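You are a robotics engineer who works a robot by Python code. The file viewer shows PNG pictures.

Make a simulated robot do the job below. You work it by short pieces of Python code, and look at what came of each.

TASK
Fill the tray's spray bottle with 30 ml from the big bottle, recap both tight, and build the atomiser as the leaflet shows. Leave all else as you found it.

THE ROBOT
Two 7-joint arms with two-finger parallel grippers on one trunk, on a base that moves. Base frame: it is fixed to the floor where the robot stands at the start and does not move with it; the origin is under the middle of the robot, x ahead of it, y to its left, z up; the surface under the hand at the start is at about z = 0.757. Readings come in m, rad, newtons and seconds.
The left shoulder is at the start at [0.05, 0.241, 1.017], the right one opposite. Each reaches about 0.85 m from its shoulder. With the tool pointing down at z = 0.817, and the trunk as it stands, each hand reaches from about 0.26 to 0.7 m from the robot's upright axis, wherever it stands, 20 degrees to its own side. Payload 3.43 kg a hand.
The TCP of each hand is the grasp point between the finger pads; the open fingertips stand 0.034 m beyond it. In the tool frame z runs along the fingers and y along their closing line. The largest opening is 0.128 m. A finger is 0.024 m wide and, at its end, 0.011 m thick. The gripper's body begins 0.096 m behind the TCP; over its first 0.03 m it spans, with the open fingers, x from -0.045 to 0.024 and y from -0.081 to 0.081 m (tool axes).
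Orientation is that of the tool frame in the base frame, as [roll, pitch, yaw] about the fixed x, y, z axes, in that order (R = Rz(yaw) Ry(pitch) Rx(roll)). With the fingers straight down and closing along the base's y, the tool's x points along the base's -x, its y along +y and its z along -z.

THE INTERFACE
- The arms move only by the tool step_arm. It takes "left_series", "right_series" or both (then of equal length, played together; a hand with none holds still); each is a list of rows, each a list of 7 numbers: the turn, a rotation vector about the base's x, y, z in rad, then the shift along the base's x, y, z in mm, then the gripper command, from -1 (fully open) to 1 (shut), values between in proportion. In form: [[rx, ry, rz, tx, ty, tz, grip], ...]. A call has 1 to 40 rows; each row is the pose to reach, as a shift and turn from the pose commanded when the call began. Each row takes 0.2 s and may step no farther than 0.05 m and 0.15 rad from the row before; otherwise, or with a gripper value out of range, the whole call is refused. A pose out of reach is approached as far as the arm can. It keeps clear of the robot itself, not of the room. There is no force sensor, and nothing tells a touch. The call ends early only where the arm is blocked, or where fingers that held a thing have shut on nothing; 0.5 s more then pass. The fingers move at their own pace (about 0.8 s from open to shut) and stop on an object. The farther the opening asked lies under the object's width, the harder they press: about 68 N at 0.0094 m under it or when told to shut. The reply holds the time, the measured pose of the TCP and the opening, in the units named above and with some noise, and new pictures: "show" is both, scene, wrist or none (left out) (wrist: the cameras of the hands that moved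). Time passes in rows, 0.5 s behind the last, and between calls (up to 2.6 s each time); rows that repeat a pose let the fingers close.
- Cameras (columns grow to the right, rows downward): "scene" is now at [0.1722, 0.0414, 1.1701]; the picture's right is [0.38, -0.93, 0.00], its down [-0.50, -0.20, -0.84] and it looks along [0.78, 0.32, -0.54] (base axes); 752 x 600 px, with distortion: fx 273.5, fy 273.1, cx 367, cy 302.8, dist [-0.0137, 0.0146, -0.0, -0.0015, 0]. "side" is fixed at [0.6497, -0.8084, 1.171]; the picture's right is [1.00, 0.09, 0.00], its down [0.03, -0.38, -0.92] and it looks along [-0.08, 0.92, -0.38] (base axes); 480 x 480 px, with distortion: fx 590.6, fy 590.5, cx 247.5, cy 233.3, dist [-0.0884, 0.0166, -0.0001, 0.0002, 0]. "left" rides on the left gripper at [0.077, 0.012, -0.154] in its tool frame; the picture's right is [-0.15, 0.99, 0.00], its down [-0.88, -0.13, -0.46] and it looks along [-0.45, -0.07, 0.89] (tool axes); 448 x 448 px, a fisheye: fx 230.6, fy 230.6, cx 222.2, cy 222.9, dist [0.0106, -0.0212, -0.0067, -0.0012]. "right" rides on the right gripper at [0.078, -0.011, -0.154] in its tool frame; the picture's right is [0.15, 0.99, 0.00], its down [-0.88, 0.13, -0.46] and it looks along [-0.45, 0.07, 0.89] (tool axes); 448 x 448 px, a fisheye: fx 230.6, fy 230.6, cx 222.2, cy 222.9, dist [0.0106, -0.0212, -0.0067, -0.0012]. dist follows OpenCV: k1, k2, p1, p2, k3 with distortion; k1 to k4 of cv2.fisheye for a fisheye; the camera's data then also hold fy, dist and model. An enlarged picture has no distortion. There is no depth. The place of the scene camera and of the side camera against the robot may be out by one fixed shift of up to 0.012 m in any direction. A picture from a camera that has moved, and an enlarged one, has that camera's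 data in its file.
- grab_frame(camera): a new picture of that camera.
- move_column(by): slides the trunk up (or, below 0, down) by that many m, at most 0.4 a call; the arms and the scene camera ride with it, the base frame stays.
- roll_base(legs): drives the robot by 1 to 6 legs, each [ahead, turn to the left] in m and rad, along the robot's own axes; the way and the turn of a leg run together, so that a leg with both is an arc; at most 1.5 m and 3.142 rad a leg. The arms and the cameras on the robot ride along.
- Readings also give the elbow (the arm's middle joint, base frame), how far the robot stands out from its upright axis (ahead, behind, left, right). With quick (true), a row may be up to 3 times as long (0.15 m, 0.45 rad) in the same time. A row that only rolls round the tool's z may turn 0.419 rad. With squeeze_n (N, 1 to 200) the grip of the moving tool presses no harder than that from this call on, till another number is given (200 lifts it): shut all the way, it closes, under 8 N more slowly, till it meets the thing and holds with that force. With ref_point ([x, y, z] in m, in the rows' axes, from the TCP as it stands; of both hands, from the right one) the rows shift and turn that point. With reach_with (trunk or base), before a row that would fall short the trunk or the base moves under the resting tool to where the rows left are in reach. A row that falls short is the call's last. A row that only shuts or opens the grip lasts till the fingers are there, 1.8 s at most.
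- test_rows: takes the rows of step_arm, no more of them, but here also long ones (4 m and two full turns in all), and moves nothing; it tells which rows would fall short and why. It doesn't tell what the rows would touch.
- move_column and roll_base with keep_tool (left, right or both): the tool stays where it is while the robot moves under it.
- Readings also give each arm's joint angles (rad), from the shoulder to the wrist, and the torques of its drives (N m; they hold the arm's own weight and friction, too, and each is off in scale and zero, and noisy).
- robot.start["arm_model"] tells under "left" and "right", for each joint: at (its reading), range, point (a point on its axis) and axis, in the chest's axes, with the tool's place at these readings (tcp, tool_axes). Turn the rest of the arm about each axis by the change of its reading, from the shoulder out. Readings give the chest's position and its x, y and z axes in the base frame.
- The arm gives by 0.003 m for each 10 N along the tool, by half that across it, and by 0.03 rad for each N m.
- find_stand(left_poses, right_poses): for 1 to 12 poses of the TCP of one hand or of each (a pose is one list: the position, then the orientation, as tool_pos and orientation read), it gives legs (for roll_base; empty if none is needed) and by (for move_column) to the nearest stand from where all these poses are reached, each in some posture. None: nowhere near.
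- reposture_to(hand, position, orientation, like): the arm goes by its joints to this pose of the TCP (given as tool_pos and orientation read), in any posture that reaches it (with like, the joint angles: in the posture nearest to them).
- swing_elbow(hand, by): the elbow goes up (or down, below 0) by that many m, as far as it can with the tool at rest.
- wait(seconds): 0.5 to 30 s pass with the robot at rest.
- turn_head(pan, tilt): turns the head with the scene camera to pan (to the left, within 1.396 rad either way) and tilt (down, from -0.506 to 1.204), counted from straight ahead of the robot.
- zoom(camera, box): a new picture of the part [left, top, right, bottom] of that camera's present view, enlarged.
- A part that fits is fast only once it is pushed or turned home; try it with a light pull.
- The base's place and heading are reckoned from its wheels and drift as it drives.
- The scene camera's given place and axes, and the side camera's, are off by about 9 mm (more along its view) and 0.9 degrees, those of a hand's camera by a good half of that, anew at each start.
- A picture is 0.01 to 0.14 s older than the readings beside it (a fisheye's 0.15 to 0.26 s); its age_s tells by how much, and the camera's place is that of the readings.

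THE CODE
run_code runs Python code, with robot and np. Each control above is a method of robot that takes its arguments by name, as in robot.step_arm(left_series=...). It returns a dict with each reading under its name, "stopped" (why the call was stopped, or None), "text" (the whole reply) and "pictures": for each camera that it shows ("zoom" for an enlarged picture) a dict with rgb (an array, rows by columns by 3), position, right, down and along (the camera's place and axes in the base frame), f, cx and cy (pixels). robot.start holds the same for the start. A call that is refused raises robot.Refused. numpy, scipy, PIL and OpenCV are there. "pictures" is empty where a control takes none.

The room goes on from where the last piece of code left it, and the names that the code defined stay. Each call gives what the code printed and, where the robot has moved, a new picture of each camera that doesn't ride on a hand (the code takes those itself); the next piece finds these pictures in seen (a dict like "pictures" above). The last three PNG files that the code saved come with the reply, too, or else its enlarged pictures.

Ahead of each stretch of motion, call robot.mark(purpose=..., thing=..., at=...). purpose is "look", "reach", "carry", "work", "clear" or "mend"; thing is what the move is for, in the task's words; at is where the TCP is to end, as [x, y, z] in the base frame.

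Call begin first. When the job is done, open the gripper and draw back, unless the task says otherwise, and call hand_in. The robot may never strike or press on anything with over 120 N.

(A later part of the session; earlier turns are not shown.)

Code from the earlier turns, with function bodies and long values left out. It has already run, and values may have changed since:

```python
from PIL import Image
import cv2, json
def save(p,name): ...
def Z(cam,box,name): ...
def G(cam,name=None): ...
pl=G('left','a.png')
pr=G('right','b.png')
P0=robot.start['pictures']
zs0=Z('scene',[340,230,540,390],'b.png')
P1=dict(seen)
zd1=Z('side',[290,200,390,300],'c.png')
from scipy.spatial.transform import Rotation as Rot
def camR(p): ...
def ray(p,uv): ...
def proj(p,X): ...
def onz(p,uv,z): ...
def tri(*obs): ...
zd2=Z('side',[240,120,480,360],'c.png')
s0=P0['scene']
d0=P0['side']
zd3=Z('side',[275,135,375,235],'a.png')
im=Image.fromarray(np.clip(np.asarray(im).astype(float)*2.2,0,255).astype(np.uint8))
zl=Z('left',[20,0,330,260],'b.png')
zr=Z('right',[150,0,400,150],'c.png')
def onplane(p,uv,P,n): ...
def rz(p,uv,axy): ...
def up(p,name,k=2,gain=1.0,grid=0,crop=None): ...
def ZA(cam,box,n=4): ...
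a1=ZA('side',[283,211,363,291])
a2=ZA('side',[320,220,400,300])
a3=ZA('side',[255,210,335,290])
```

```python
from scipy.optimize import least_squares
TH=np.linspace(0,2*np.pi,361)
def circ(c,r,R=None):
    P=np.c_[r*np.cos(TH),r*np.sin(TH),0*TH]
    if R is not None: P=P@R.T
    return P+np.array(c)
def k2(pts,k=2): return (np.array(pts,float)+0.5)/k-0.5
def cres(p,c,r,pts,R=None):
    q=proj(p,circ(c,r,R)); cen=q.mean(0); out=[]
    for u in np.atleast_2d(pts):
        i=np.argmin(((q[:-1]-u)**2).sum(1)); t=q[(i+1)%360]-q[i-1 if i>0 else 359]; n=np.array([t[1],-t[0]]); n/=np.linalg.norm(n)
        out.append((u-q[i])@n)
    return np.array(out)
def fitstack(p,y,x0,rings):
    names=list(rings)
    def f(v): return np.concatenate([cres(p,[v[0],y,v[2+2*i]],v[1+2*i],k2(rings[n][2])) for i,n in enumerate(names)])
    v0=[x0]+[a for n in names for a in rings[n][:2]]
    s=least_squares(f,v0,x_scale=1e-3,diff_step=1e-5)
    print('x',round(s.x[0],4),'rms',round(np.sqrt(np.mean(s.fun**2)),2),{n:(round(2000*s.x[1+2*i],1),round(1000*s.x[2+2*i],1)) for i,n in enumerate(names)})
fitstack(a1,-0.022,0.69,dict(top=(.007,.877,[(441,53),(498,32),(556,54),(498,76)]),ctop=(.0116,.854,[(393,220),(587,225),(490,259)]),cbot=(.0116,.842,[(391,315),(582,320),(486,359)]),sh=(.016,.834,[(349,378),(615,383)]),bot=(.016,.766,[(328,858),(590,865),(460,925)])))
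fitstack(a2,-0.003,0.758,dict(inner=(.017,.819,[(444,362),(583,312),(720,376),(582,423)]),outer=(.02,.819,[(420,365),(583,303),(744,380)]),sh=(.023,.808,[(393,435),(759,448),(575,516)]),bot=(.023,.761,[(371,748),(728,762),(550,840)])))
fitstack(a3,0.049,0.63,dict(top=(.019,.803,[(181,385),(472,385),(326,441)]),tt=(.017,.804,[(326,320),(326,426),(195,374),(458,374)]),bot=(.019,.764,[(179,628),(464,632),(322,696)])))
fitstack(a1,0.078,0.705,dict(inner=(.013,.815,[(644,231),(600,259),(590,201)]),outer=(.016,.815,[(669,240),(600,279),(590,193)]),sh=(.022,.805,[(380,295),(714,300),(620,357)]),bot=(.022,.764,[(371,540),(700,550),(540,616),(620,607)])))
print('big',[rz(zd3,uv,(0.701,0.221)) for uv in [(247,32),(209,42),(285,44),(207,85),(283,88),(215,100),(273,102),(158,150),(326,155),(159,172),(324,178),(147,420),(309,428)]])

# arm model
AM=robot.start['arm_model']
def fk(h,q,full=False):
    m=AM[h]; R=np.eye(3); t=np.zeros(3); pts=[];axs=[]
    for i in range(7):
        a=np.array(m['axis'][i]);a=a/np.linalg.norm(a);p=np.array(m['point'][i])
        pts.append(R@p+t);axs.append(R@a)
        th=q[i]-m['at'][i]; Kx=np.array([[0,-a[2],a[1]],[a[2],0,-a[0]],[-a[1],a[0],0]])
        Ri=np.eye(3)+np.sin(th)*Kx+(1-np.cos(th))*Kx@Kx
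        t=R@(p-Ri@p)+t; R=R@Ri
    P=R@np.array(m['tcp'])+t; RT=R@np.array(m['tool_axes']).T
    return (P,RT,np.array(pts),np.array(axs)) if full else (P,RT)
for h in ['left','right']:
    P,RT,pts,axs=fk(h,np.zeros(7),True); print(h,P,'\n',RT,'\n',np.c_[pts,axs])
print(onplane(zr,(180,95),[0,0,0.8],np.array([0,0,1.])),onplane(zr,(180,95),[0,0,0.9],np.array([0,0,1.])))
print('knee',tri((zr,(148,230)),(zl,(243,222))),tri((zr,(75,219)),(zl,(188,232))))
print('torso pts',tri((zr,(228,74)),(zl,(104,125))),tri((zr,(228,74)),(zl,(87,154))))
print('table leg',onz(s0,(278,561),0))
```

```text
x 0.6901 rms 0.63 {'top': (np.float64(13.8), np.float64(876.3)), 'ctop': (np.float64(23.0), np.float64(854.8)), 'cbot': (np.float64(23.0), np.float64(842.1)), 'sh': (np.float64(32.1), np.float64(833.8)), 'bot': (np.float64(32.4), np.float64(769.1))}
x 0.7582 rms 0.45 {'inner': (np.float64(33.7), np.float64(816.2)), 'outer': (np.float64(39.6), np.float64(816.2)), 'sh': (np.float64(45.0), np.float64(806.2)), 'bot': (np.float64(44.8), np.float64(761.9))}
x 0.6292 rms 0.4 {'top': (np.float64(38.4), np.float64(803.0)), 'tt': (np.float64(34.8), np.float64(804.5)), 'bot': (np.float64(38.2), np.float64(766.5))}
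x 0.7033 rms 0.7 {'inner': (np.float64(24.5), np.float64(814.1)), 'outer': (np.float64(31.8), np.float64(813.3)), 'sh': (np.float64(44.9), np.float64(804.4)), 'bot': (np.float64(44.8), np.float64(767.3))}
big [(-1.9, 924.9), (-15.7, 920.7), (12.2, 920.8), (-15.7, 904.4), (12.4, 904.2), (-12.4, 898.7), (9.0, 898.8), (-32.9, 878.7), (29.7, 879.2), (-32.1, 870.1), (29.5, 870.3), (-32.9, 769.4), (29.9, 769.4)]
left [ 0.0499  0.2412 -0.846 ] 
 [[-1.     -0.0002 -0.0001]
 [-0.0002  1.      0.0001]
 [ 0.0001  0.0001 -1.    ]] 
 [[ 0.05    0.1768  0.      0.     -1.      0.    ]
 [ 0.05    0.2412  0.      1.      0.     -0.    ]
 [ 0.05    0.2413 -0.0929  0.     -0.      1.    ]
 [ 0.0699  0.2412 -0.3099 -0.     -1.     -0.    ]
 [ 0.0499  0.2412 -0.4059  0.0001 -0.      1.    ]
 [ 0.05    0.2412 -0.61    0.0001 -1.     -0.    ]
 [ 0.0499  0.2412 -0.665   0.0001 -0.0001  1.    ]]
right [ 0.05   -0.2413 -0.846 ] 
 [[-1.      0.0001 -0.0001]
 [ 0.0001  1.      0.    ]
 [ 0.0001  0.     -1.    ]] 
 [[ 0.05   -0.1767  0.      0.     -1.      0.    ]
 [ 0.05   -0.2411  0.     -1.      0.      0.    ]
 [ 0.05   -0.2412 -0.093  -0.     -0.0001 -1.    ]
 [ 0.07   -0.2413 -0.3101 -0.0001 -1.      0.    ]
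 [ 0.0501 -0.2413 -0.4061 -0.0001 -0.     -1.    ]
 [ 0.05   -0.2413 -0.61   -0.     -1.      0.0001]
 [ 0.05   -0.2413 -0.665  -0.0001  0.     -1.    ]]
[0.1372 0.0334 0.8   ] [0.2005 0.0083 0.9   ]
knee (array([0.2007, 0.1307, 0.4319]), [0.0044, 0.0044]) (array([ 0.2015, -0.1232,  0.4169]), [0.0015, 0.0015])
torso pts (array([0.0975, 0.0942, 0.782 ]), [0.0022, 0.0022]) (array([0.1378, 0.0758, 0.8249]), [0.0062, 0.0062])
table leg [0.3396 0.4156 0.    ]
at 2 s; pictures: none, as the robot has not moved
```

```python
LIM={h:np.array(AM[h]['range']) for h in AM}
def Rz(a): return Rot.from_rotvec([0,0,a]).as_matrix()
def Ry(a): return Rot.from_rotvec([0,a,0]).as_matrix()
def Rx(a): return Rot.from_rotvec([a,0,0]).as_matrix()
D=np.pi/180
RDOWN=np.diag([-1.,1,-1])
def Rtop(yaw): return Rz(yaw*D)@RDOWN      # yaw 0: camera toward -x
def Rside(head,pitch): return Rz(head*D)@Ry(pitch*D)@np.array([[0,0,1],[0,-1,0],[1,0,0.]])  # camera up
def ik(h,P,R,q,it=60):
    q=np.array(q,float)
    for k in range(it):
        p,r,pts,axs=fk(h,q,True)
        e=np.r_[P-p,0.3*Rot.from_matrix(R@r.T).as_rotvec()]
        if np.linalg.norm(e)<1e-4: break
        J=np.r_[np.cross(axs,p-pts).T,0.3*axs.T]
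        dq=J.T@np.linalg.solve(J@J.T+1e-4*np.eye(6),e)
        dq*=min(1,0.4/np.abs(dq).max())
        q=np.clip(q+dq,LIM[h][:,0]+.01,LIM[h][:,1]-.01)
    return q,np.linalg.norm(e)
def allik(h,P,R,nsw=24):
    "analytic-ish: sweep the elbow round the shoulder-wrist line"
    S=np.array([0.05,0.2412 if h=='left' else -0.2412,0]); W=P-0.236*R[:,2]; d=np.linalg.norm(W-S)
    a=np.hypot(.31,.02);b=np.hypot(.3,.02)
    if d>a+b-0.002: return []
    q4=np.pi-np.arccos((a*a+b*b-d*d)/(2*a*b))+np.arctan(.02/.31)+np.arctan(.02/.3)
    E0=np.array([.02,0,-.31]); R4=Ry(-q4); W0=E0+R4@np.array([-.02,0,-.3])
    u=(W-S)/d; Ra=Rot.align_vectors([u],[W0/d])[0].as_matrix(); out=[]; s=1 if h=='left' else -1
    for ph in np.arange(nsw)*2*np.pi/nsw:
        Rs=Rot.from_rotvec(u*ph).as_matrix()@Ra
        e=Rot.from_matrix(Rs).as_euler('YXZ')
        Rw=(Rs@R4).T@R@RDOWN.T
        w=Rot.from_matrix(Rw).as_euler('ZYZ')
        for ee in (e,[e[0]+np.pi,np.pi-e[1],e[2]+np.pi]):
            for ww in (w,[w[0]+np.pi,-w[1],w[2]+np.pi]):
                q=np.array([-ee[0],s*ee[1],s*ee[2],q4,s*ww[0],-ww[1],s*ww[2]]); q=(q+np.pi)%(2*np.pi)-np.pi
                if np.all(q>LIM[h][:,0]+.05) and np.all(q<LIM[h][:,1]-.05): out.append((q,S+Rs@E0))
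    return out
def tochest(st,P,R):
    Rc=Rz(st[2]); return Rc.T@(np.array(P)-np.array([st[0],st[1],st[3]])),Rc.T@R
def show(h,st,P,R):
    p,r=tochest(st,P,R)
    for q,E in allik(h,p,r,16): print('   ',np.round(q,2),np.round(Rz(st[2])@E+[st[0],st[1],st[3]],3),round(np.linalg.norm(fk(h,q)[0]-p),4))
st=(0.09,0.10,28*D,1.10)
for n,P in dict(teal=(0.758,-0.01,0.825),gold=(0.63,0.049,0.812),blue=(0.70,0.221,0.935),W=(0.55,0.2,0.87)).items():
    print(n); show('right',st,P,Rtop(0))
for n,(P,R) in dict(big=((0.70,0.221,0.83),Rside(-35,15)),W=((0.55,0.2,0.80),Rside(-45,20))).items():
    print(n); show('left',st,P,R)
```

```text
teal
    [ 1.18 -0.2   1.04  1.25 -1.05 -1.84 -0.39] [0.481 0.084 0.992] 0.0002
    [ 1.18 -0.2   1.04  1.25  2.09  1.84  2.75] [0.481 0.084 0.992] 0.0001
    [ 1.4  -0.27  1.42  1.25 -1.38 -1.62 -0.47] [0.482 0.108 1.051] 0.0002
    [ 1.4  -0.27  1.42  1.25  1.76  1.62  2.67] [0.482 0.108 1.051] 0.0002
    [ 1.63 -0.26  1.8   1.25 -1.69 -1.39 -0.48] [0.487 0.108 1.114] 0.0002
    [ 1.63 -0.26  1.8   1.25  1.45  1.39  2.66] [0.487 0.108 1.114] 0.0002
    [ 1.84 -0.17  2.17  1.25 -2.03 -1.16 -0.41] [0.495 0.084 1.172] 0.0002
    [ 1.84 -0.17  2.17  1.25  1.11  1.16  2.73] [0.495 0.084 1.172] 0.0002
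    [ 2.   -0.02  2.51  1.25 -2.43 -0.98 -0.25] [0.505 0.04  1.216] 0.0002
    [ 2.   -0.02  2.51  1.25  0.71  0.98  2.9 ] [0.505 0.04  1.216] 0.0002
    [-1.04  2.51  0.33  1.25  2.4  -0.99  0.57] [ 0.533 -0.138  1.213] 0.0002
    [-1.04  2.51  0.33  1.25 -0.74  0.99 -2.57] [ 0.533 -0.138  1.213] 0.0003
    [ 1.95  0.82 -2.38  1.25  2.01 -1.18  0.72] [ 0.536 -0.182  1.168] 0.0001
    [ 1.95  0.82 -2.38  1.25 -1.13  1.18 -2.42] [ 0.536 -0.182  1.168] 0.0001
    [ 1.64  0.94 -1.82  1.25  1.67 -1.4   0.79] [ 0.535 -0.206  1.11 ] 0.0001
    [ 1.64  0.94 -1.82  1.25 -1.47  1.4  -2.35] [ 0.535 -0.206  1.11 ] 0.0
    [ 1.27  0.92 -1.2   1.25  1.36 -1.63  0.78] [ 0.53  -0.206  1.047] 0.0001
    [ 1.27  0.92 -1.2   1.25 -1.78  1.63 -2.37] [ 0.53  -0.206  1.047] 0.0
    [ 0.99  0.79 -0.67  1.25  1.03 -1.85  0.69] [ 0.522 -0.182  0.989] 0.0001
    [ 0.99  0.79 -0.67  1.25 -2.12  1.85 -2.45] [ 0.522 -0.182  0.989] 0.0001
gold
    [-0.9   2.49  0.41  1.8   2.06 -0.84  1.14] [ 0.517 -0.152  1.241] 0.0002
    [-0.9   2.49  0.41  1.8  -1.08  0.84 -2.01] [ 0.517 -0.152  1.241] 0.0003
    [ 1.99  0.9  -2.3   1.8   1.75 -1.14  1.26] [ 0.527 -0.205  1.171] 0.0001
    [ 1.99  0.9  -2.3   1.8  -1.39  1.14 -1.88] [ 0.527 -0.205  1.171] 0.0001
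    [ 1.5   1.02 -1.65  1.8   1.5  -1.45  1.28] [ 0.524 -0.23   1.086] 0.0001
    [ 1.5   1.02 -1.65  1.8  -1.64  1.45 -1.87] [ 0.524 -0.23   1.086] 0.0
    [ 0.98  0.94 -0.96  1.8   1.26 -1.75  1.22] [ 0.51  -0.222  0.999] 0.0001
    [ 0.98  0.94 -0.96  1.8  -1.88  1.75 -1.92] [ 0.51  -0.222  0.999] 0.0001
blue
    [ 2.03  0.26 -2.3   1.01  2.28 -1.36  0.99] [ 0.524 -0.018  1.221] 0.0001
    [ 2.03  0.26 -2.3   1.01 -0.86  1.36 -2.15] [ 0.524 -0.018  1.221] 0.0001
    [ 1.86  0.36 -1.91  1.01  1.92 -1.52  1.08] [ 0.543 -0.035  1.178] 0.0001
    [ 1.86  0.36 -1.91  1.01 -1.22  1.52 -2.06] [ 0.543 -0.035  1.178] 0.0001
    [ 1.66  0.38 -1.49  1.01  1.58 -1.71  1.12] [ 0.552 -0.037  1.128] 0.0001
    [ 1.66  0.38 -1.49  1.01 -1.56  1.71 -2.02] [ 0.552 -0.037  1.128] 0.0
    [ 1.47  0.33 -1.08  1.01  1.23 -1.9   1.09] [ 0.55  -0.023  1.08 ] 0.0001
    [ 1.47  0.33 -1.08  1.01 -1.91  1.9  -2.06] [ 0.55  -0.023  1.08 ] 0.0
W
    [ 2.13  0.4  -2.29  1.76  2.05 -1.06  1.53] [ 0.522 -0.066  1.244] 0.0002
    [ 2.13  0.4  -2.29  1.76 -1.09  1.06 -1.61] [ 0.522 -0.066  1.244] 0.0001
    [ 1.84  0.55 -1.9   1.76  1.77 -1.35  1.64] [ 0.551 -0.094  1.167] 0.0001
    [ 1.84  0.55 -1.9   1.76 -1.37  1.35 -1.5 ] [ 0.551 -0.094  1.167] 0.0001
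    [ 1.49  0.58 -1.45  1.76  1.52 -1.66  1.66] [ 0.557 -0.1    1.081] 0.0001
    [ 1.49  0.58 -1.45  1.76 -1.62  1.66 -1.48] [ 0.557 -0.1    1.081] 0.0
big
    [ 0.58 -0.22 -0.45  1.14  1.02 -0.74  2.17] [0.214 0.354 0.858] 0.0001
    [ 0.58 -0.22 -0.45  1.14 -2.13  0.74 -0.97] [0.214 0.354 0.858] 0.0001
    [ 0.7  -0.05 -0.76  1.14  1.22 -0.54  2.33] [0.219 0.41  0.872] 0.0001
    [ 0.7  -0.05 -0.76  1.14 -1.92  0.54 -0.81] [0.219 0.41  0.872] 0.0001
    [ 0.86  0.08 -1.1   1.14  1.44 -0.34  2.45] [0.231 0.455 0.905] 0.0001
    [ 0.86  0.08 -1.1   1.14 -1.7   0.34 -0.69] [0.231 0.455 0.905] 0.0001
    [ 1.06  0.14 -1.46  1.14  1.82 -0.12  2.39] [0.25  0.484 0.951] 0.0001
    [ 1.06  0.14 -1.46  1.14 -1.32  0.12 -0.75] [0.25  0.484 0.951] 0.0001
    [ 1.27  0.12 -1.82  1.14 -1.86 -0.11  0.11] [0.272 0.492 1.004] 0.0002
    [ 1.46  0.04 -2.17  1.14 -1.45 -0.33  0.04] [0.294 0.477 1.055] 0.0002
    [ 1.61 -0.1  -2.5   1.14 -1.23 -0.54  0.15] [0.313 0.442 1.097] 0.0002
W
    [ 0.12 -0.27 -0.26  1.7   0.81 -1.22  2.07] [0.111 0.285 0.807] 0.0001
    [ 0.12 -0.27 -0.26  1.7  -2.33  1.22 -1.07] [0.111 0.285 0.807] 0.0001
    [ 0.23  0.   -0.51  1.7   0.97 -0.99  2.28] [0.103 0.369 0.802] 0.0001
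    [ 0.23  0.   -0.51  1.7  -2.17  0.99 -0.86] [0.103 0.369 0.802] 0.0001
    [ 0.41  0.23 -0.8   1.7   1.1  -0.73  2.48] [0.113 0.45  0.826] 0.0001
    [ 0.41  0.23 -0.8   1.7  -2.05  0.73 -0.66] [0.113 0.45  0.826] 0.0001
    [ 0.66  0.4  -1.14  1.7   1.16 -0.46  2.71] [0.137 0.514 0.874] 0.0001
    [ 0.66  0.4  -1.14  1.7  -1.98  0.46 -0.43] [0.137 0.514 0.874] 0.0001
    [ 0.97  0.46 -1.54  1.7  -2.15  0.19  0.01] [0.173 0.554 0.939] 0.0001
    [ 1.29  0.41 -1.94  1.7  -0.86 -0.15 -1.01] [0.216 0.561 1.011] 0.0001
    [ 1.29  0.41 -1.94  1.7   2.28  0.15  2.13] [0.216 0.561 1.011] 0.0001
    [ 1.55  0.26 -2.29  1.7  -1.16 -0.42 -0.43] [0.258 0.537 1.08 ] 0.0002
    [ 1.55  0.26 -2.29  1.7   1.98  0.42  2.71] [0.258 0.537 1.08 ] 0.0001
at 2 s; pictures: none, as the robot has not moved
```

```python
zl=ZA('left',[20,0,200,150],2); up(zl,'a.png',2,2.0)
zr=ZA('right',[180,0,370,100],2); up(zr,'b.png',2,2.0)
zc=ZA('scene',[0,0,376,300],1); up(zc,'c.png',1,1.5)
st=(0.10,0.08,-22*D,1.06)
for n,P in dict(teal=(0.758,-0.01,0.825),blue=(0.70,0.221,0.935),W=(0.58,0.33,0.87)).items():
    print(n); show('left',st,P,Rtop(0))
for n,(P,R) in dict(big=((0.70,0.221,0.83),Rside(15,20)),W=((0.58,0.33,0.80),Rside(20,20))).items():
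    print(n); show('right',st,P,R)
```

```text
teal
    [ 1.31 -0.15  0.06  0.53 -0.1  -1.84  0.49] [0.499 0.13  1.   ] 0.0001
    [ 1.32 -0.05 -0.32  0.53  0.3  -1.83  0.59] [0.511 0.15  1.002] 0.0001
    [ 1.37  0.04 -0.69  0.53  0.7  -1.78  0.69] [0.521 0.169 1.013] 0.0001
    [ 1.37  0.04 -0.69  0.53 -2.44  1.78 -2.45] [0.521 0.169 1.013] 0.0002
    [ 1.45  0.1  -1.08  0.53  1.09 -1.7   0.76] [0.528 0.182 1.032] 0.0001
    [ 1.45  0.1  -1.08  0.53 -2.05  1.7  -2.39] [0.528 0.182 1.032] 0.0002
    [ 1.55  0.13 -1.47  0.53  1.47 -1.6   0.79] [0.532 0.188 1.054] 0.0001
    [ 1.55  0.13 -1.47  0.53 -1.67  1.6  -2.36] [0.532 0.188 1.054] 0.0002
    [ 1.65  0.12 -1.86  0.53  1.85 -1.5   0.78] [0.531 0.186 1.078] 0.0001
    [ 1.65  0.12 -1.86  0.53 -1.29  1.5  -2.37] [0.531 0.186 1.078] 0.0002
    [ 1.74  0.07 -2.25  0.53  2.24 -1.4   0.73] [0.525 0.176 1.099] 0.0001
    [ 1.74  0.07 -2.25  0.53 -0.9   1.4  -2.41] [0.525 0.176 1.099] 0.0002
    [ 1.78 -0.29  2.5   0.53 -2.44 -1.36  0.34] [0.483 0.101 1.108] 0.0001
    [ 1.78 -0.29  2.5   0.53  0.7   1.36 -2.8 ] [0.483 0.101 1.108] 0.0001
    [ 1.4  -0.33  0.85  0.53 -0.9  -1.74  0.3 ] [0.479 0.094 1.022] 0.0001
    [ 1.4  -0.33  0.85  0.53  2.24  1.74 -2.84] [0.479 0.094 1.022] 0.0001
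    [ 1.33 -0.25  0.45  0.53 -0.51 -1.81  0.38] [0.488 0.11  1.007] 0.0001
    [ 1.33 -0.25  0.45  0.53  2.63  1.81 -2.76] [0.488 0.11  1.007] 0.0001
blue
    [ 1.54  0.93 -1.17  1.46  1.51 -1.95  0.91] [0.512 0.429 1.062] 0.0002
    [ 1.54  0.93 -1.17  1.46 -1.63  1.95 -2.23] [0.512 0.429 1.062] 0.0002
    [ 1.98  0.95 -1.82  1.46  1.79 -1.68  0.88] [0.496 0.439 1.133] 0.0001
    [ 1.98  0.95 -1.82  1.46 -1.35  1.68 -2.26] [0.496 0.439 1.133] 0.0003
    [ 2.33  0.81 -2.38  1.46  2.09 -1.43  0.79] [0.477 0.421 1.202] 0.0001
    [ 2.33  0.81 -2.38  1.46 -1.06  1.43 -2.35] [0.477 0.421 1.202] 0.0003
    [-0.82  2.33  0.76  1.46  2.09 -1.43  0.79] [0.477 0.421 1.202] 0.0001
    [-0.82  2.33  0.76  1.46 -1.06  1.43 -2.35] [0.477 0.421 1.202] 0.0002
    [ 2.24 -0.34  2.23  1.46 -2.26 -1.31 -0.43] [0.427 0.113 1.235] 0.0001
    [ 2.24 -0.34  2.23  1.46  0.88  1.31  2.71] [0.427 0.113 1.235] 0.0001
W
    [ 0.53  1.39 -0.27  2.06  1.55 -1.87  0.94] [0.394 0.549 1.017] 0.0002
    [ 0.53  1.39 -0.27  2.06 -1.59  1.87 -2.2 ] [0.394 0.549 1.017] 0.0002
    [-0.23  1.75  0.28  2.06  1.75 -1.53  0.91] [0.381 0.555 1.114] 0.0001
    [-0.23  1.75  0.28  2.06 -1.4   1.53 -2.23] [0.381 0.555 1.114] 0.0002
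    [-0.11  2.08 -0.04  2.06  1.96 -1.2   0.81] [0.372 0.523 1.206] 0.0001
    [-0.11  2.08 -0.04  2.06 -1.18  1.2  -2.33] [0.372 0.523 1.206] 0.0002
    [-0.18  2.4  -0.2   2.06  2.26 -0.91  0.61] [0.371 0.459 1.28 ] 0.0001
    [-0.18  2.4  -0.2   2.06 -0.88  0.91 -2.53] [0.371 0.459 1.28 ] 0.0002
    [ 2.51 -0.15  2.4   2.06 -2.41 -0.82 -0.76] [0.404 0.183 1.301] 0.0001
    [ 2.51 -0.15  2.4   2.06  0.73  0.82  2.39] [0.404 0.183 1.301] 0.0001
big
W
at 2 s; pictures: a.png, b.png, c.png
```

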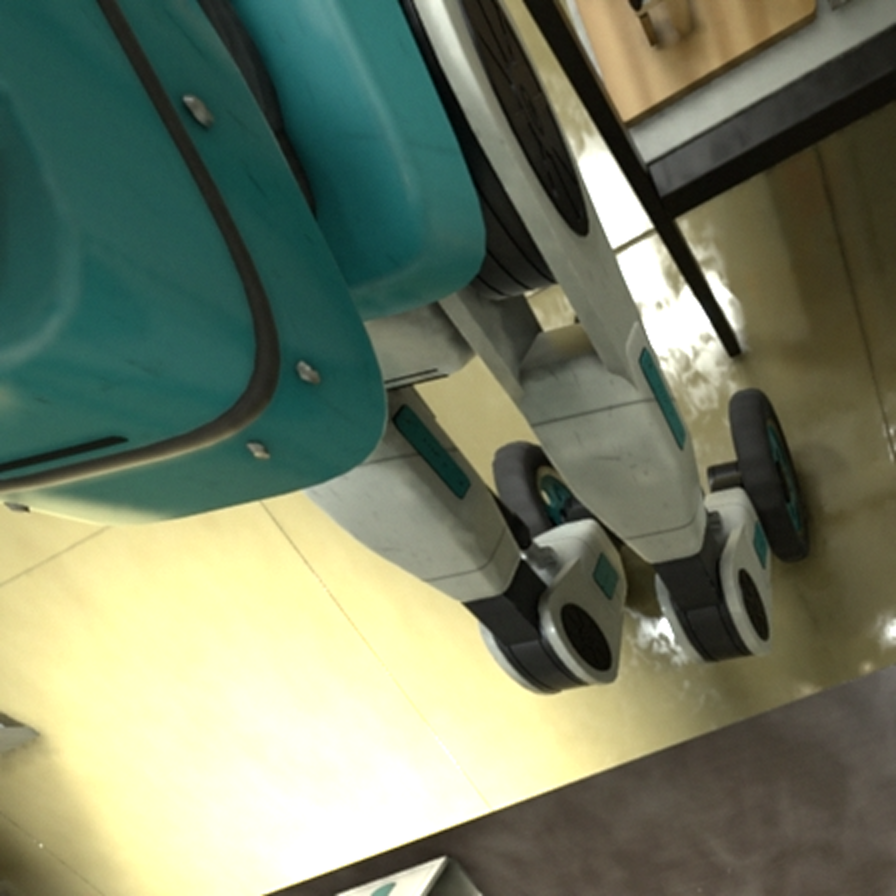

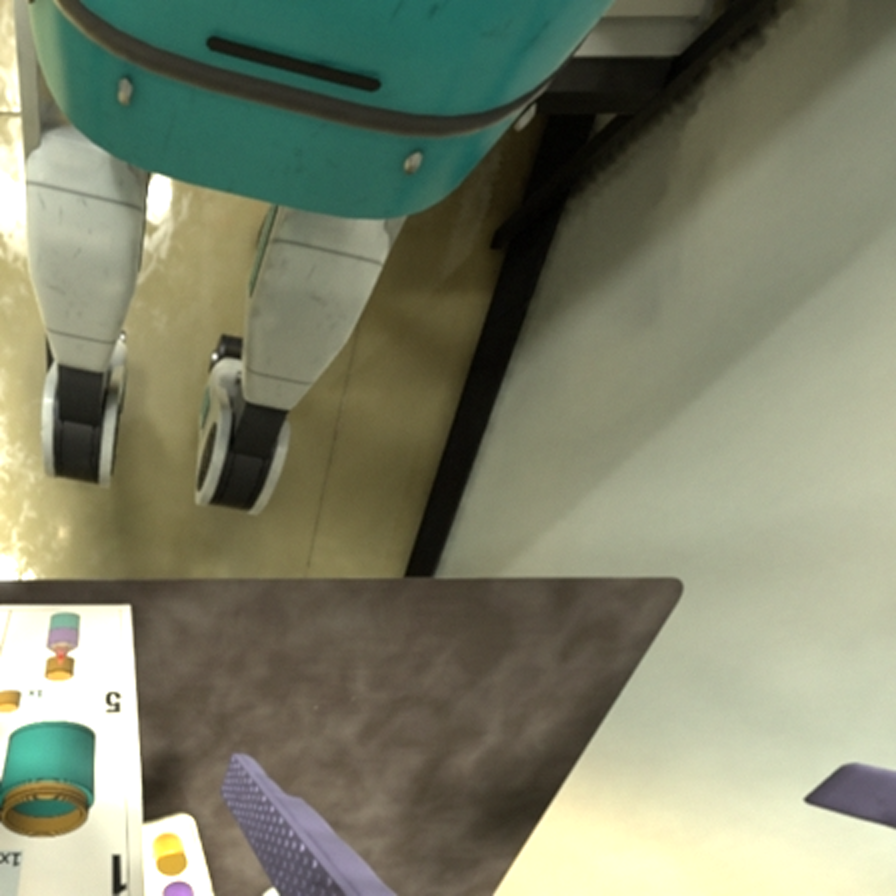

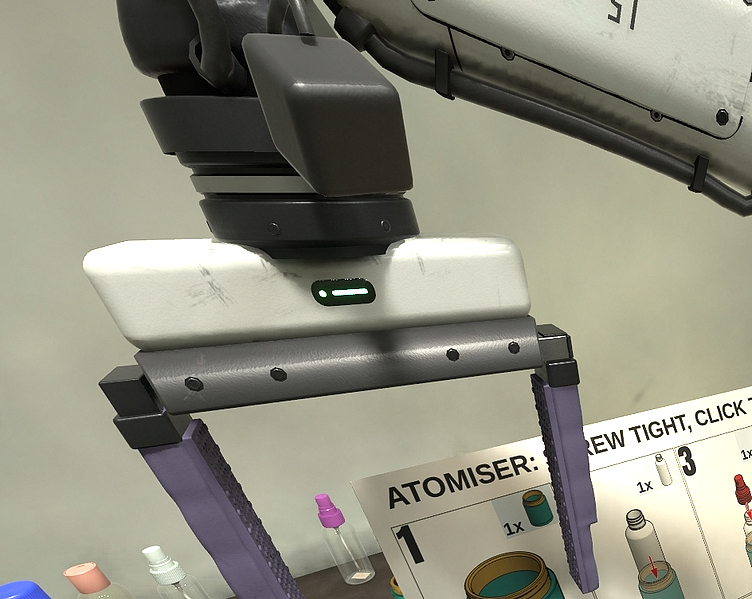

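```python
st0=(0,0,0,1.137)
show('left',st0,(0.45,0.16,0.92),Rside(-48,20))
p,r=tochest(st0,(0.45,0.16,0.92),Rside(-48,20))
sols=allik('left',p,r,48)
qL0=np.array(robot.start['left_joint angles'])
qT=min([s for s in sols if s[0][4]>0 and s[0][5]<0],key=lambda s:abs(s[0][1]-0.3))[0]; print(qT)
for t in np.linspace(0,1,11):
    P,RT,pts,_=fk('left',qL0+(qT-qL0)*t,True); o=np.array([0,0,1.137]); print(round(t,1),P+o,pts[5]+o,pts[3]+o)
st=(0.0975,0.10,26*D,1.137)
for n,(P,R) in dict(big=((0.70,0.221,0.835),Rside(-45,20)),W=((0.52,0.19,0.785),Rside(-50,20))).items():
    print(n); show('left',st,P,R)
print(proj(d0,[[0.52,0.19,0.757],[0.52,0.19,0.87],[0.52,0.19,0.96],[0.54,0.17,0.757],[0.54,0.17,0.96]]))
```

```text
[-0.04  0.13  0.26  2.25  1.09 -1.38  2.41] [0.058 0.285 0.83 ] 0.0001
    [-0.04  0.13  0.26  2.25 -2.05  1.38 -0.73] [0.058 0.285 0.83 ] 0.0002
    [-0.1   0.47  0.09  2.25  1.2  -1.05  2.57] [0.042 0.383 0.861] 0.0001
    [-0.1   0.47  0.09  2.25 -1.95  1.05 -0.57] [0.042 0.383 0.861] 0.0002
    [-0.1   0.82 -0.09  2.25  1.25 -0.71  2.73] [0.048 0.466 0.923] 0.0001
    [-0.1   0.82 -0.09  2.25 -1.89  0.71 -0.41] [0.048 0.466 0.923] 0.0002
    [ 0.05  1.16 -0.4   2.25 -1.93  0.37 -0.18] [0.075 0.522 1.007] 0.0001
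    [ 1.06  1.38 -1.55  2.25  0.04 -0.1  -1.97] [0.118 0.542 1.099] 0.0001
    [-1.05  1.98  0.4   2.25 -1.21 -0.36 -0.55] [0.172 0.523 1.186] 0.0001
    [-1.05  1.98  0.4   2.25  1.94  0.36  2.59] [0.172 0.523 1.186] 0.0001
    [-0.89  2.32  0.09  2.25 -1.25 -0.7  -0.31] [0.227 0.467 1.255] 0.0001
    [-0.89  2.32  0.09  2.25  1.89  0.7   2.83] [0.227 0.467 1.255] 0.0001
    [ 0.08 -0.2   0.44  2.25  0.94 -1.68  2.23] [0.093 0.187 0.834] 0.0002
    [ 0.08 -0.2   0.44  2.25 -2.2   1.68 -0.92] [0.093 0.187 0.834] 0.0002
[-0.086   0.3537  0.1471  2.2543  1.1661 -1.1591  2.5206]
0.0 [0.3974 0.4131 1.1175] [0.3969 0.4132 1.3535] [0.1111 0.4942 1.3064]
0.1 [0.396  0.4319 1.0724] [0.3855 0.4506 1.3074] [0.0974 0.5225 1.2598]
0.2 [0.3951 0.4377 1.0256] [0.3736 0.4755 1.2576] [0.0843 0.5414 1.2086]
0.3 [0.3956 0.4304 0.9803] [0.3618 0.4878 1.2067] [0.0724 0.5504 1.1544]
0.4 [0.3981 0.4109 0.9394] [0.3507 0.488  1.1574] [0.0621 0.5492 1.0993]
0.5 [0.4029 0.3804 0.906 ] [0.3405 0.4772 1.112 ] [0.0537 0.5378 1.0449]
0.6 [0.41   0.3412 0.8828] [0.3314 0.457  1.0728] [0.0475 0.5165 0.9932]
0.7 [0.4191 0.2961 0.8717] [0.3232 0.4293 1.0413] [0.0437 0.486  0.9461]
0.8 [0.4294 0.2485 0.8741] [0.3158 0.3965 1.0186] [0.042  0.4475 0.905 ]
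0.9 [0.4401 0.2019 0.8905] [0.3087 0.3609 1.0051] [0.0425 0.402  0.8715]
1.0 [0.45   0.16   0.9201] [0.3016 0.3248 1.0008] [0.0448 0.3513 0.8467]
big
    [ 0.65 -0.18 -0.4   1.    1.14 -0.91  2.  ] [0.243 0.37  0.907] 0.0001
    [ 0.65 -0.18 -0.4   1.   -2.    0.91 -1.14] [0.243 0.37  0.907] 0.0001
    [ 0.75 -0.02 -0.74  1.    1.44 -0.72  2.07] [0.245 0.418 0.921] 0.0001
    [ 0.75 -0.02 -0.74  1.   -1.7   0.72 -1.07] [0.245 0.418 0.921] 0.0001
    [ 0.9   0.09 -1.09  1.    1.79 -0.53  2.06] [0.255 0.458 0.951] 0.0001
    [ 0.9   0.09 -1.09  1.   -1.35  0.53 -1.09] [0.255 0.458 0.951] 0.0001
    [ 1.08  0.15 -1.46  1.    2.33 -0.36  1.85] [0.272 0.482 0.992] 0.0001
    [ 1.08  0.15 -1.46  1.   -0.82  0.36 -1.29] [0.272 0.482 0.992] 0.0001
    [ 1.26  0.13 -1.83  1.    0.06  0.29 -1.85] [0.291 0.487 1.038] 0.0001
    [ 1.43  0.05 -2.2   1.   -2.24 -0.38  0.77] [0.312 0.473 1.082] 0.0002
    [ 1.43  0.05 -2.2   1.    0.9   0.38 -2.37] [0.312 0.473 1.082] 0.0001
W
    [ 0.01 -0.21 -0.22  1.68  0.92 -1.23  1.9 ] [0.087 0.287 0.835] 0.0001
    [ 0.01 -0.21 -0.22  1.68 -2.22  1.23 -1.25] [0.087 0.287 0.835] 0.0002
    [ 0.11  0.06 -0.48  1.68  1.1  -0.97  2.07] [0.079 0.37  0.831] 0.0001
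    [ 0.11  0.06 -0.48  1.68 -2.04  0.97 -1.07] [0.079 0.37  0.831] 0.0001
    [ 0.28  0.29 -0.78  1.68  1.26 -0.7   2.22] [0.091 0.45  0.852] 0.0001
    [ 0.28  0.29 -0.78  1.68 -1.88  0.7  -0.92] [0.091 0.45  0.852] 0.0001
    [ 0.54  0.46 -1.15  1.68  1.4  -0.41  2.36] [0.122 0.515 0.896] 0.0001
    [ 0.54  0.46 -1.15  1.68 -1.74  0.41 -0.78] [0.122 0.515 0.896] 0.0001
    [ 0.86  0.52 -1.56  1.68  1.56 -0.12  2.46] [0.166 0.554 0.954] 0.0001
    [ 0.86  0.52 -1.56  1.68 -1.58  0.12 -0.68] [0.166 0.554 0.954] 0.0001
    [ 1.18  0.46 -1.99  1.68 -1.51 -0.18 -0.49] [0.217 0.563 1.02 ] 0.0002
    [ 1.18  0.46 -1.99  1.68  1.63  0.18  2.65] [0.217 0.563 1.02 ] 0.0001
    [ 1.43  0.3  -2.35  1.68 -1.37 -0.48 -0.38] [0.268 0.538 1.082] 0.0002
    [ 1.43  0.3  -2.35  1.68  1.77  0.48  2.77] [0.268 0.538 1.082] 0.0001
[[224.8994 232.6613]
 [223.9888 173.6602]
 [223.2449 123.3018]
 [234.5214 237.2236]
 [233.5505 125.9658]]
at 2 s; pictures: none, as the robot has not moved
```

```python
S={}
def upd(r,v=False):
    S.update({k:r[k] for k in r if k!='pictures'})
    if v: print(r['text'])
    elif r.get('stopped'): print('STOPPED',r['stopped'])
    return r
robot.mark(purpose='reach',thing='big bottle',at=[0.45,0.16,0.92])
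upd(robot.move_column(by=0.12),True)
eul=lambda R:[float(a) for a in Rot.from_matrix(R).as_euler('xyz')]
upd(robot.reposture_to(hand='left',position=[0.45,0.16,0.92],orientation=eul(Rside(-48,20)),like=[float(a) for a in qT]),True)
G('left','a.png')
```

```text
time: 3.6
left_tool_pos: [0.3968, 0.413, 1.1173]
left_orientation: [-3.14, -0.001, -3.141]
left_finger_gap: 0.128
left_joint angles: [-0.25, 2.155, 0.487, 1.651, 2.154, -1.689, 0.333]
left_joint torques: [8.37, 9.47, 6.01, -2.78, -0.01, -0.12, -0.07]
left_elbow: [0.1125, 0.4938, 1.3055]
right_tool_pos: [0.4386, -0.0438, 1.1148]
right_orientation: [-3.142, -0.001, 3.14]
right_finger_gap: 0.128
right_joint angles: [1.972, 0.279, -1.428, 1.436, -1.206, 1.862, -1.901]
right_joint torques: [14.39, 0.67, 6.13, -1.03, 0.03, 0.24, 0.1]
right_elbow: [0.327, -0.307, 1.2594]
trunk travel left (down, up): [-0.308, 0.093]
robot x, y, heading: [0.0019, 0.0018, -0.003]
stands out: [0.484, 0.28, 0.565, 0.371]
chest position: [0.0009, 0.0002, 1.137]
chest axes: [[1.0, 0.0, -0.0002], [0.0, 1.0, 0.0], [0.0002, 0.0, 1.0]]
head pan, tilt: [-0.55, 0.648]
time: 6.9
left_tool_pos: [0.4488, 0.1589, 0.9205]
left_orientation: [3.138, -1.226, -0.832]
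left_finger_gap: 0.128
left_joint angles: [-0.054, 1.012, -0.23, 2.253, 1.253, -0.511, 2.838]
left_joint torques: [5.29, 7.39, 5.31, 4.36, 0.13, 1.15, -0.04]
left_elbow: [0.0612, 0.5013, 0.9707]
right_tool_pos: [0.4383, -0.0435, 1.1161]
right_orientation: [-3.142, 0.001, 3.142]
right_finger_gap: 0.128
right_joint angles: [1.974, 0.278, -1.426, 1.436, -1.206, 1.864, -1.901]
right_joint torques: [14.25, 1.02, 6.68, -1.59, 0.1, 0.14, 0.19]
right_elbow: [0.3286, -0.3049, 1.2569]
trunk travel left (down, up): [-0.308, 0.093]
robot x, y, heading: [0.0019, 0.0018, -0.003]
stands out: [0.53, 0.28, 0.576, 0.371]
chest position: [0.0007, 0.0002, 1.137]
chest axes: [[1.0, 0.0, 0.0], [0.0, 1.0, 0.0], [0.0, 0.0, 1.0]]
head pan, tilt: [-0.55, 0.648]
at 7 s; pictures: scene, side, a.png
```

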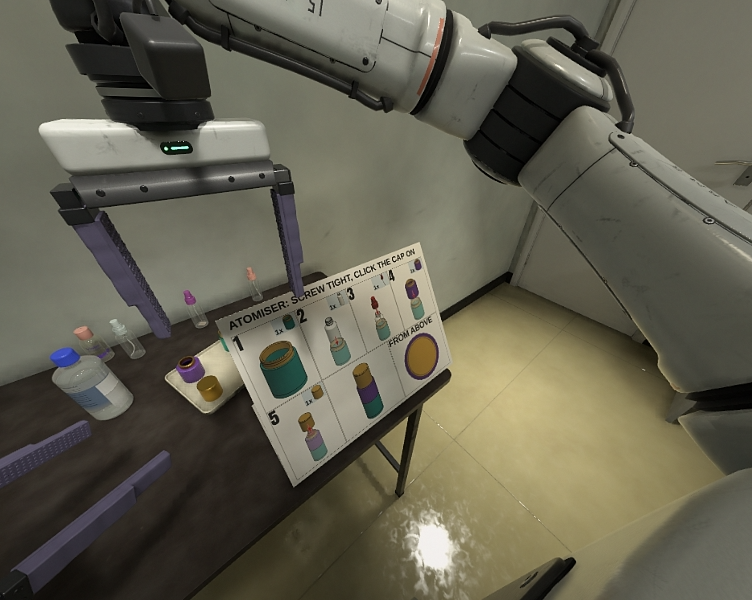

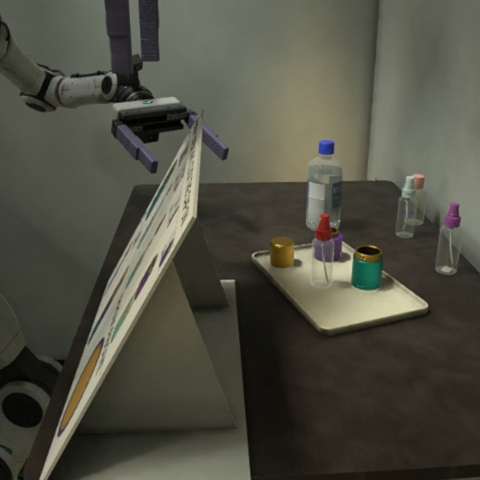

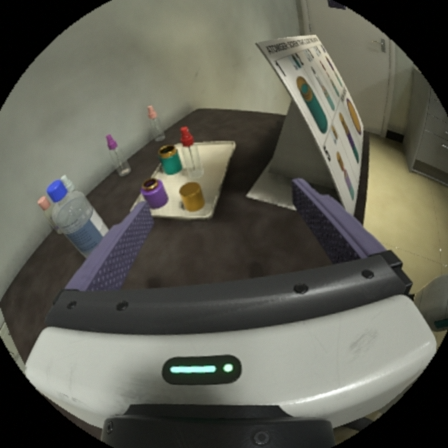

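```python
print('other table leg',onz(zl,k2([735,355]),0),onz(zl,k2([650,175]),0.75))
robot.mark(purpose='reach',thing='big bottle',at=[0.43,0.44,0.92])
upd(robot.swing_elbow(hand='left',by=-0.10)); print(S['left_elbow'],S['left_joint angles'],S['stands out'])
assert S['left_elbow'][1]<0.44
upd(robot.roll_base(legs=[[0,0.80],[0.14,0],[0,-0.35]]),True)
upd(robot.turn_head(pan=-0.35,tilt=0.80))
```

```text
other table leg [-0.2899  0.1486  0.    ] [0.0382 0.3053 0.75  ]
[0.0406, 0.3937, 0.8666] [-0.108, 0.515, 0.072, 2.253, 1.211, -1.0, 2.587] [0.53, 0.28, 0.461, 0.371]
time: 12.8
left_tool_pos: [0.4349, 0.4376, 0.9193]
left_orientation: [3.141, -1.225, -0.391]
left_finger_gap: 0.128
left_joint angles: [-0.105, 0.518, 0.07, 2.253, 1.21, -0.998, 2.59]
left_joint torques: [4.84, 4.86, 3.36, 5.24, 0.46, 1.03, -0.06]
left_elbow: [-0.0357, 0.4732, 0.8682]
right_tool_pos: [0.5113, 0.2488, 1.117]
right_orientation: [3.141, 0.001, -2.694]
right_finger_gap: 0.128
right_joint angles: [1.974, 0.279, -1.424, 1.436, -1.206, 1.864, -1.901]
right_joint torques: [14.48, 0.53, 5.44, -0.59, -0.07, 0.19, 0.24]
right_elbow: [0.5275, -0.0374, 1.2569]
trunk travel left (down, up): [-0.308, 0.093]
robot x, y, heading: [0.0948, 0.0951, 0.446]
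stands out: [0.53, 0.28, 0.462, 0.371]
chest position: [0.0971, 0.1, 1.1371]
chest axes: [[0.9019, 0.432, 0.0], [-0.432, 0.9019, -0.0002], [-0.0001, 0.0002, 1.0]]
head pan, tilt: [-0.55, 0.648]
at 14 s; pictures: scene, side
```

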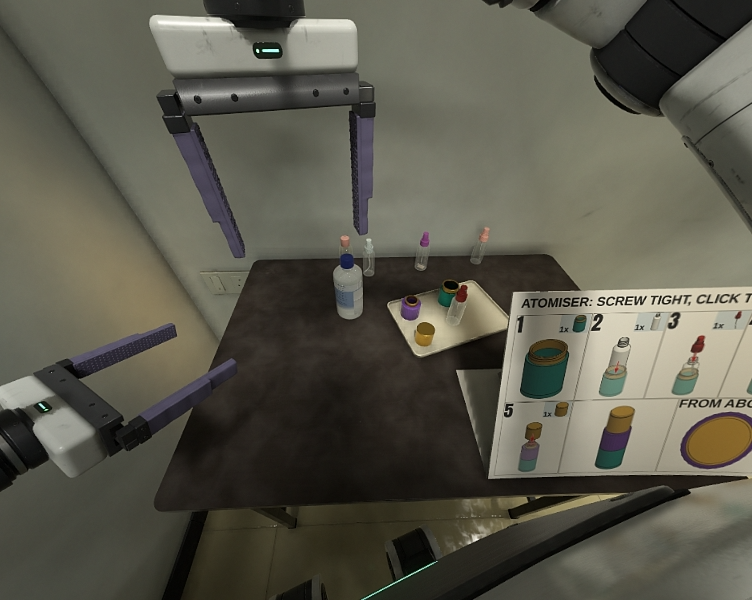

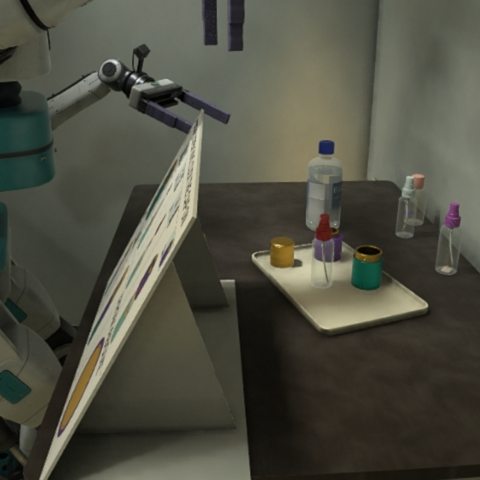

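```python
def pose(h): return np.array(S[h+'_tool_pos']),Rot.from_euler('xyz',S[h+'_orientation']).as_matrix()
def fkw(h):
    C=np.array(S['chest axes']).T; p,r=fk(h,S[h+'_joint angles']); return C@p+np.array(S['chest position']),C@r
SIZE={'scene':(752,600),'side':(480,480),'left':(448,448),'right':(448,448)}
def ZP(cam,X,k=6,n=2):
    "zoom k times round world point X"
    r=robot.grab_frame(camera=cam); p=r['pictures'][cam]; u,v=proj(p,X); W_,H_=SIZE[cam]; w,h=W_/k,H_/k
    l=min(max(u-w/2,0),W_-w); t=min(max(v-h/2,0),H_-h)
    z=ZA(cam,[l,t,l+w,t+h],n); z['cam']=cam; z['poses']={h:pose(h) for h in ('left','right')}; z['gap']={h:S[h+'_finger_gap'] for h in ('left','right')}; z['fk']={h:fkw(h) for h in ('left','right')}
    return z
def tw(h,v):
    P,R=pose(h); return P+R@np.array(v)
def mosaic(ps,name,k=1,gain=1.0,cols=2):
    ims=[cv2.resize(np.clip(np.asarray(p['rgb'] if isinstance(p,dict) else p)*gain,0,255).astype(np.uint8),None,fx=k,fy=k,interpolation=cv2.INTER_CUBIC) for p in ps]
    H=max(i.shape[0] for i in ims);W_=max(i.shape[1] for i in ims); rows=(len(ims)+cols-1)//cols
    M=np.zeros((H*rows,W_*cols,3),np.uint8)
    for j,i in enumerate(ims): M[(j//cols)*H:(j//cols)*H+i.shape[0],(j%cols)*W_:(j%cols)*W_+i.shape[1]]=i
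    Image.fromarray(M).save(name)
for h in ('left','right'): print(h,pose(h)[0],fkw(h)[0])
c1=ZP('scene',tw('left',[0,0,0.03]),5); c2=ZP('scene',tw('right',[0,0.068,0.03]),6); c3=ZP('scene',tw('right',[0,-0.06,0.055]),6); c4=ZP('scene',[0.69,0.03,0.8],6)
mosaic([c1,c2],'a.png',1,1.8); mosaic([c3,c4],'b.png',1,1.5)
c5=ZP('side',tw('left',[0,0,0.02]),6); c6=ZP('side',tw('right',[0,0,0.03]),6)
mosaic([c5,c6],'c.png',1.5,2.0)
print(robot.grab_frame(camera='left')['text'])
```

```text
left [0.4352 0.4374 0.9192] [0.4345 0.4382 0.9209]
right [0.5115 0.2484 1.1171] [0.5112 0.2494 1.1167]
taken
at 14 s; pictures: a.png, b.png, c.png
```

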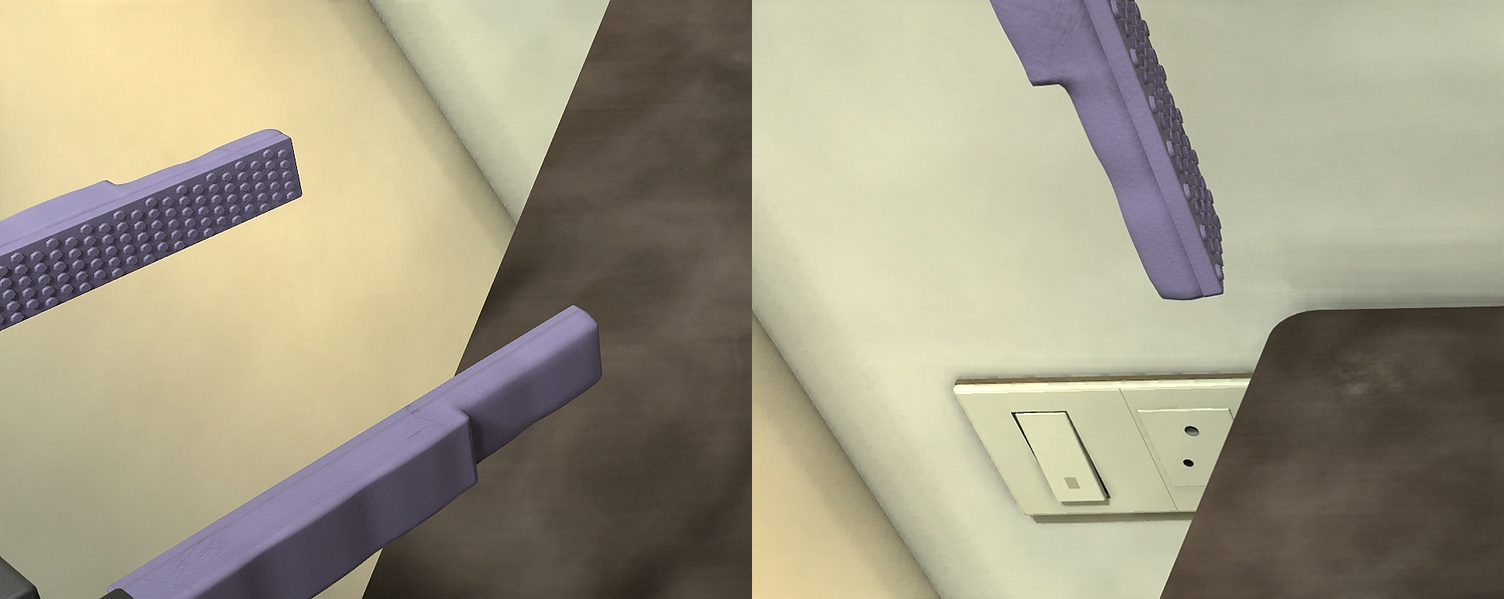

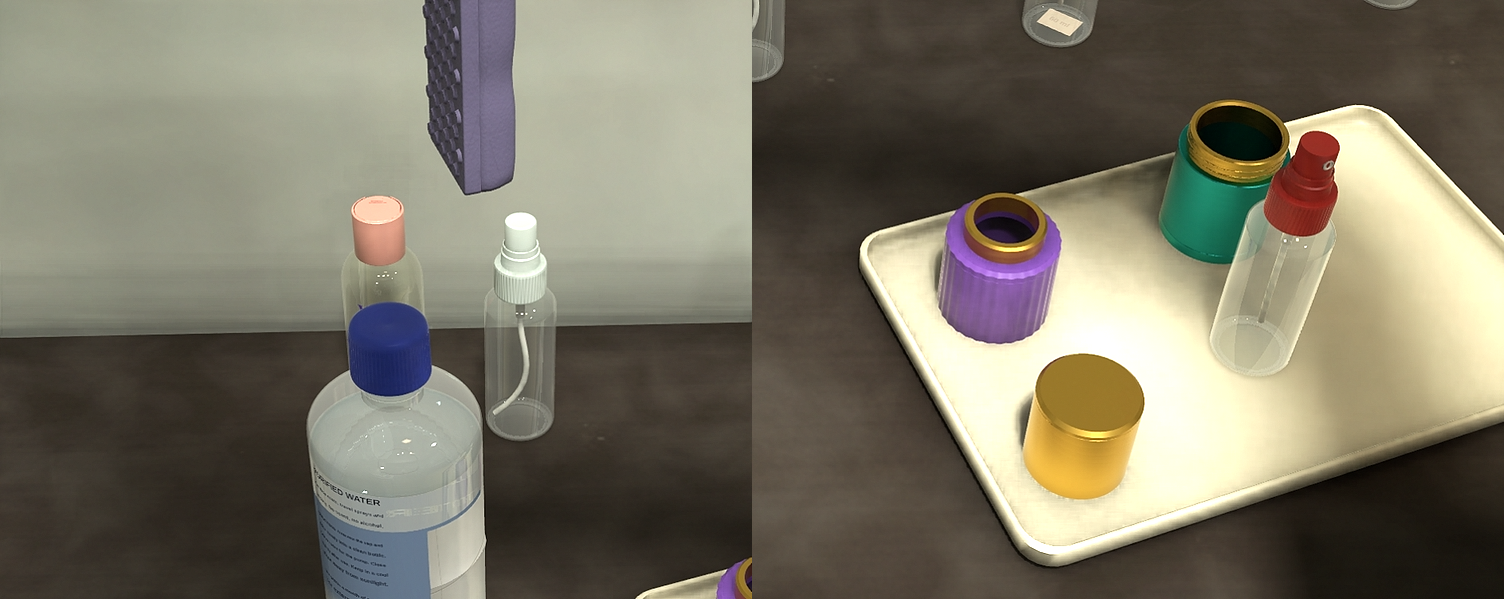

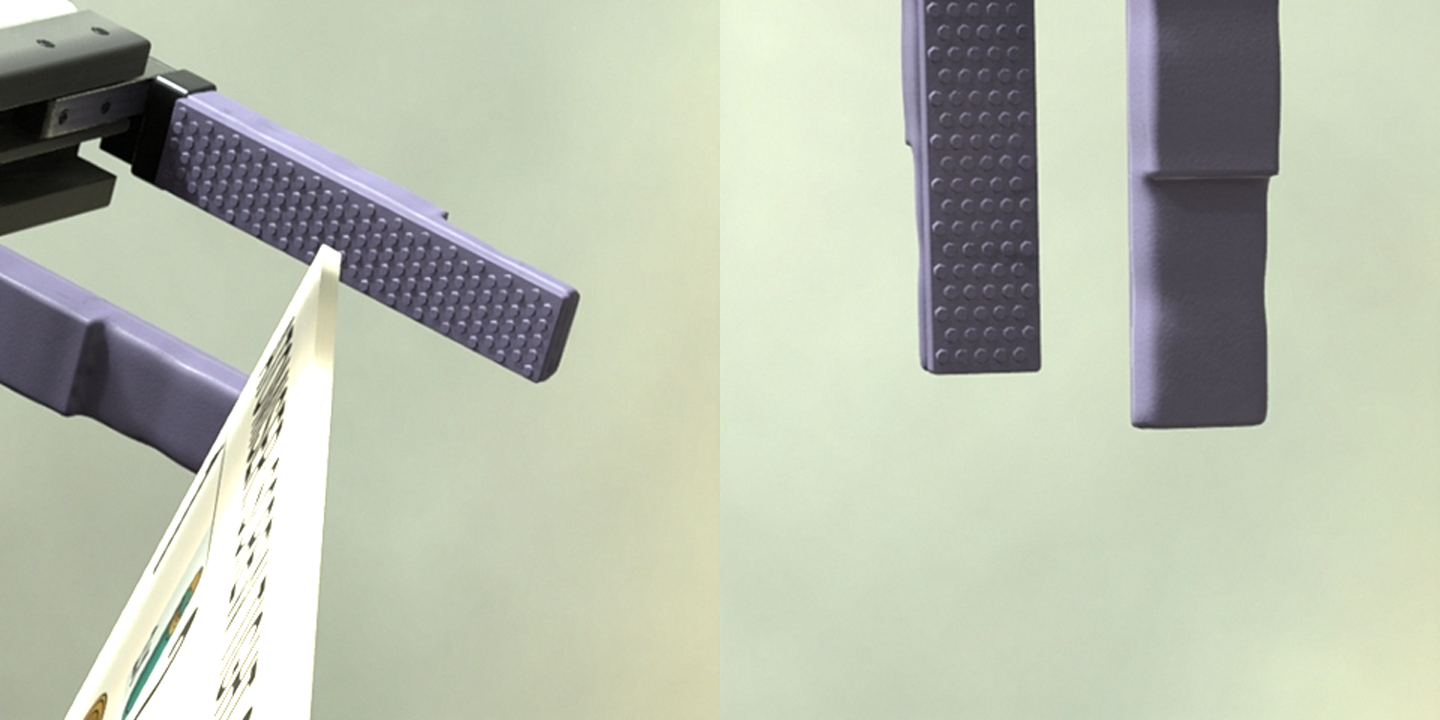

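```python
for i in range(3): print(G('right')['position'],G('left')['position'])
h1=ZP('left',tw('left',[0,-0.064,0.03]),6); h2=ZP('left',tw('left',[0,0.064,0.03]),6)
h3=ZP('right',tw('right',[0,-0.064,0.03]),6); h4=ZP('right',tw('right',[0,0.064,0.03]),6)
mosaic([h1,h2,h3,h4],'a.png',1,1.8)
h5=ZP('left',[0.70,0.221,0.89],5); h6=ZP('left',[0.69,0.03,0.82],6)
mosaic([h5,h6],'b.png',1.5,1.3)
c7=ZP('side',[0.70,0.221,0.90],6); c8=ZP('side',[0.87,0.15,0.86],6)
mosaic([c7,c8],'c.png',1.5,1.3)
```

```text
[0.4454 0.2056 1.27  ] [0.3201 0.4715 1.0455]
[0.4454 0.2056 1.27  ] [0.3201 0.4715 1.0455]
[0.4454 0.2056 1.27  ] [0.3201 0.4715 1.0455]
at 14 s; pictures: a.png, b.png, c.png
```

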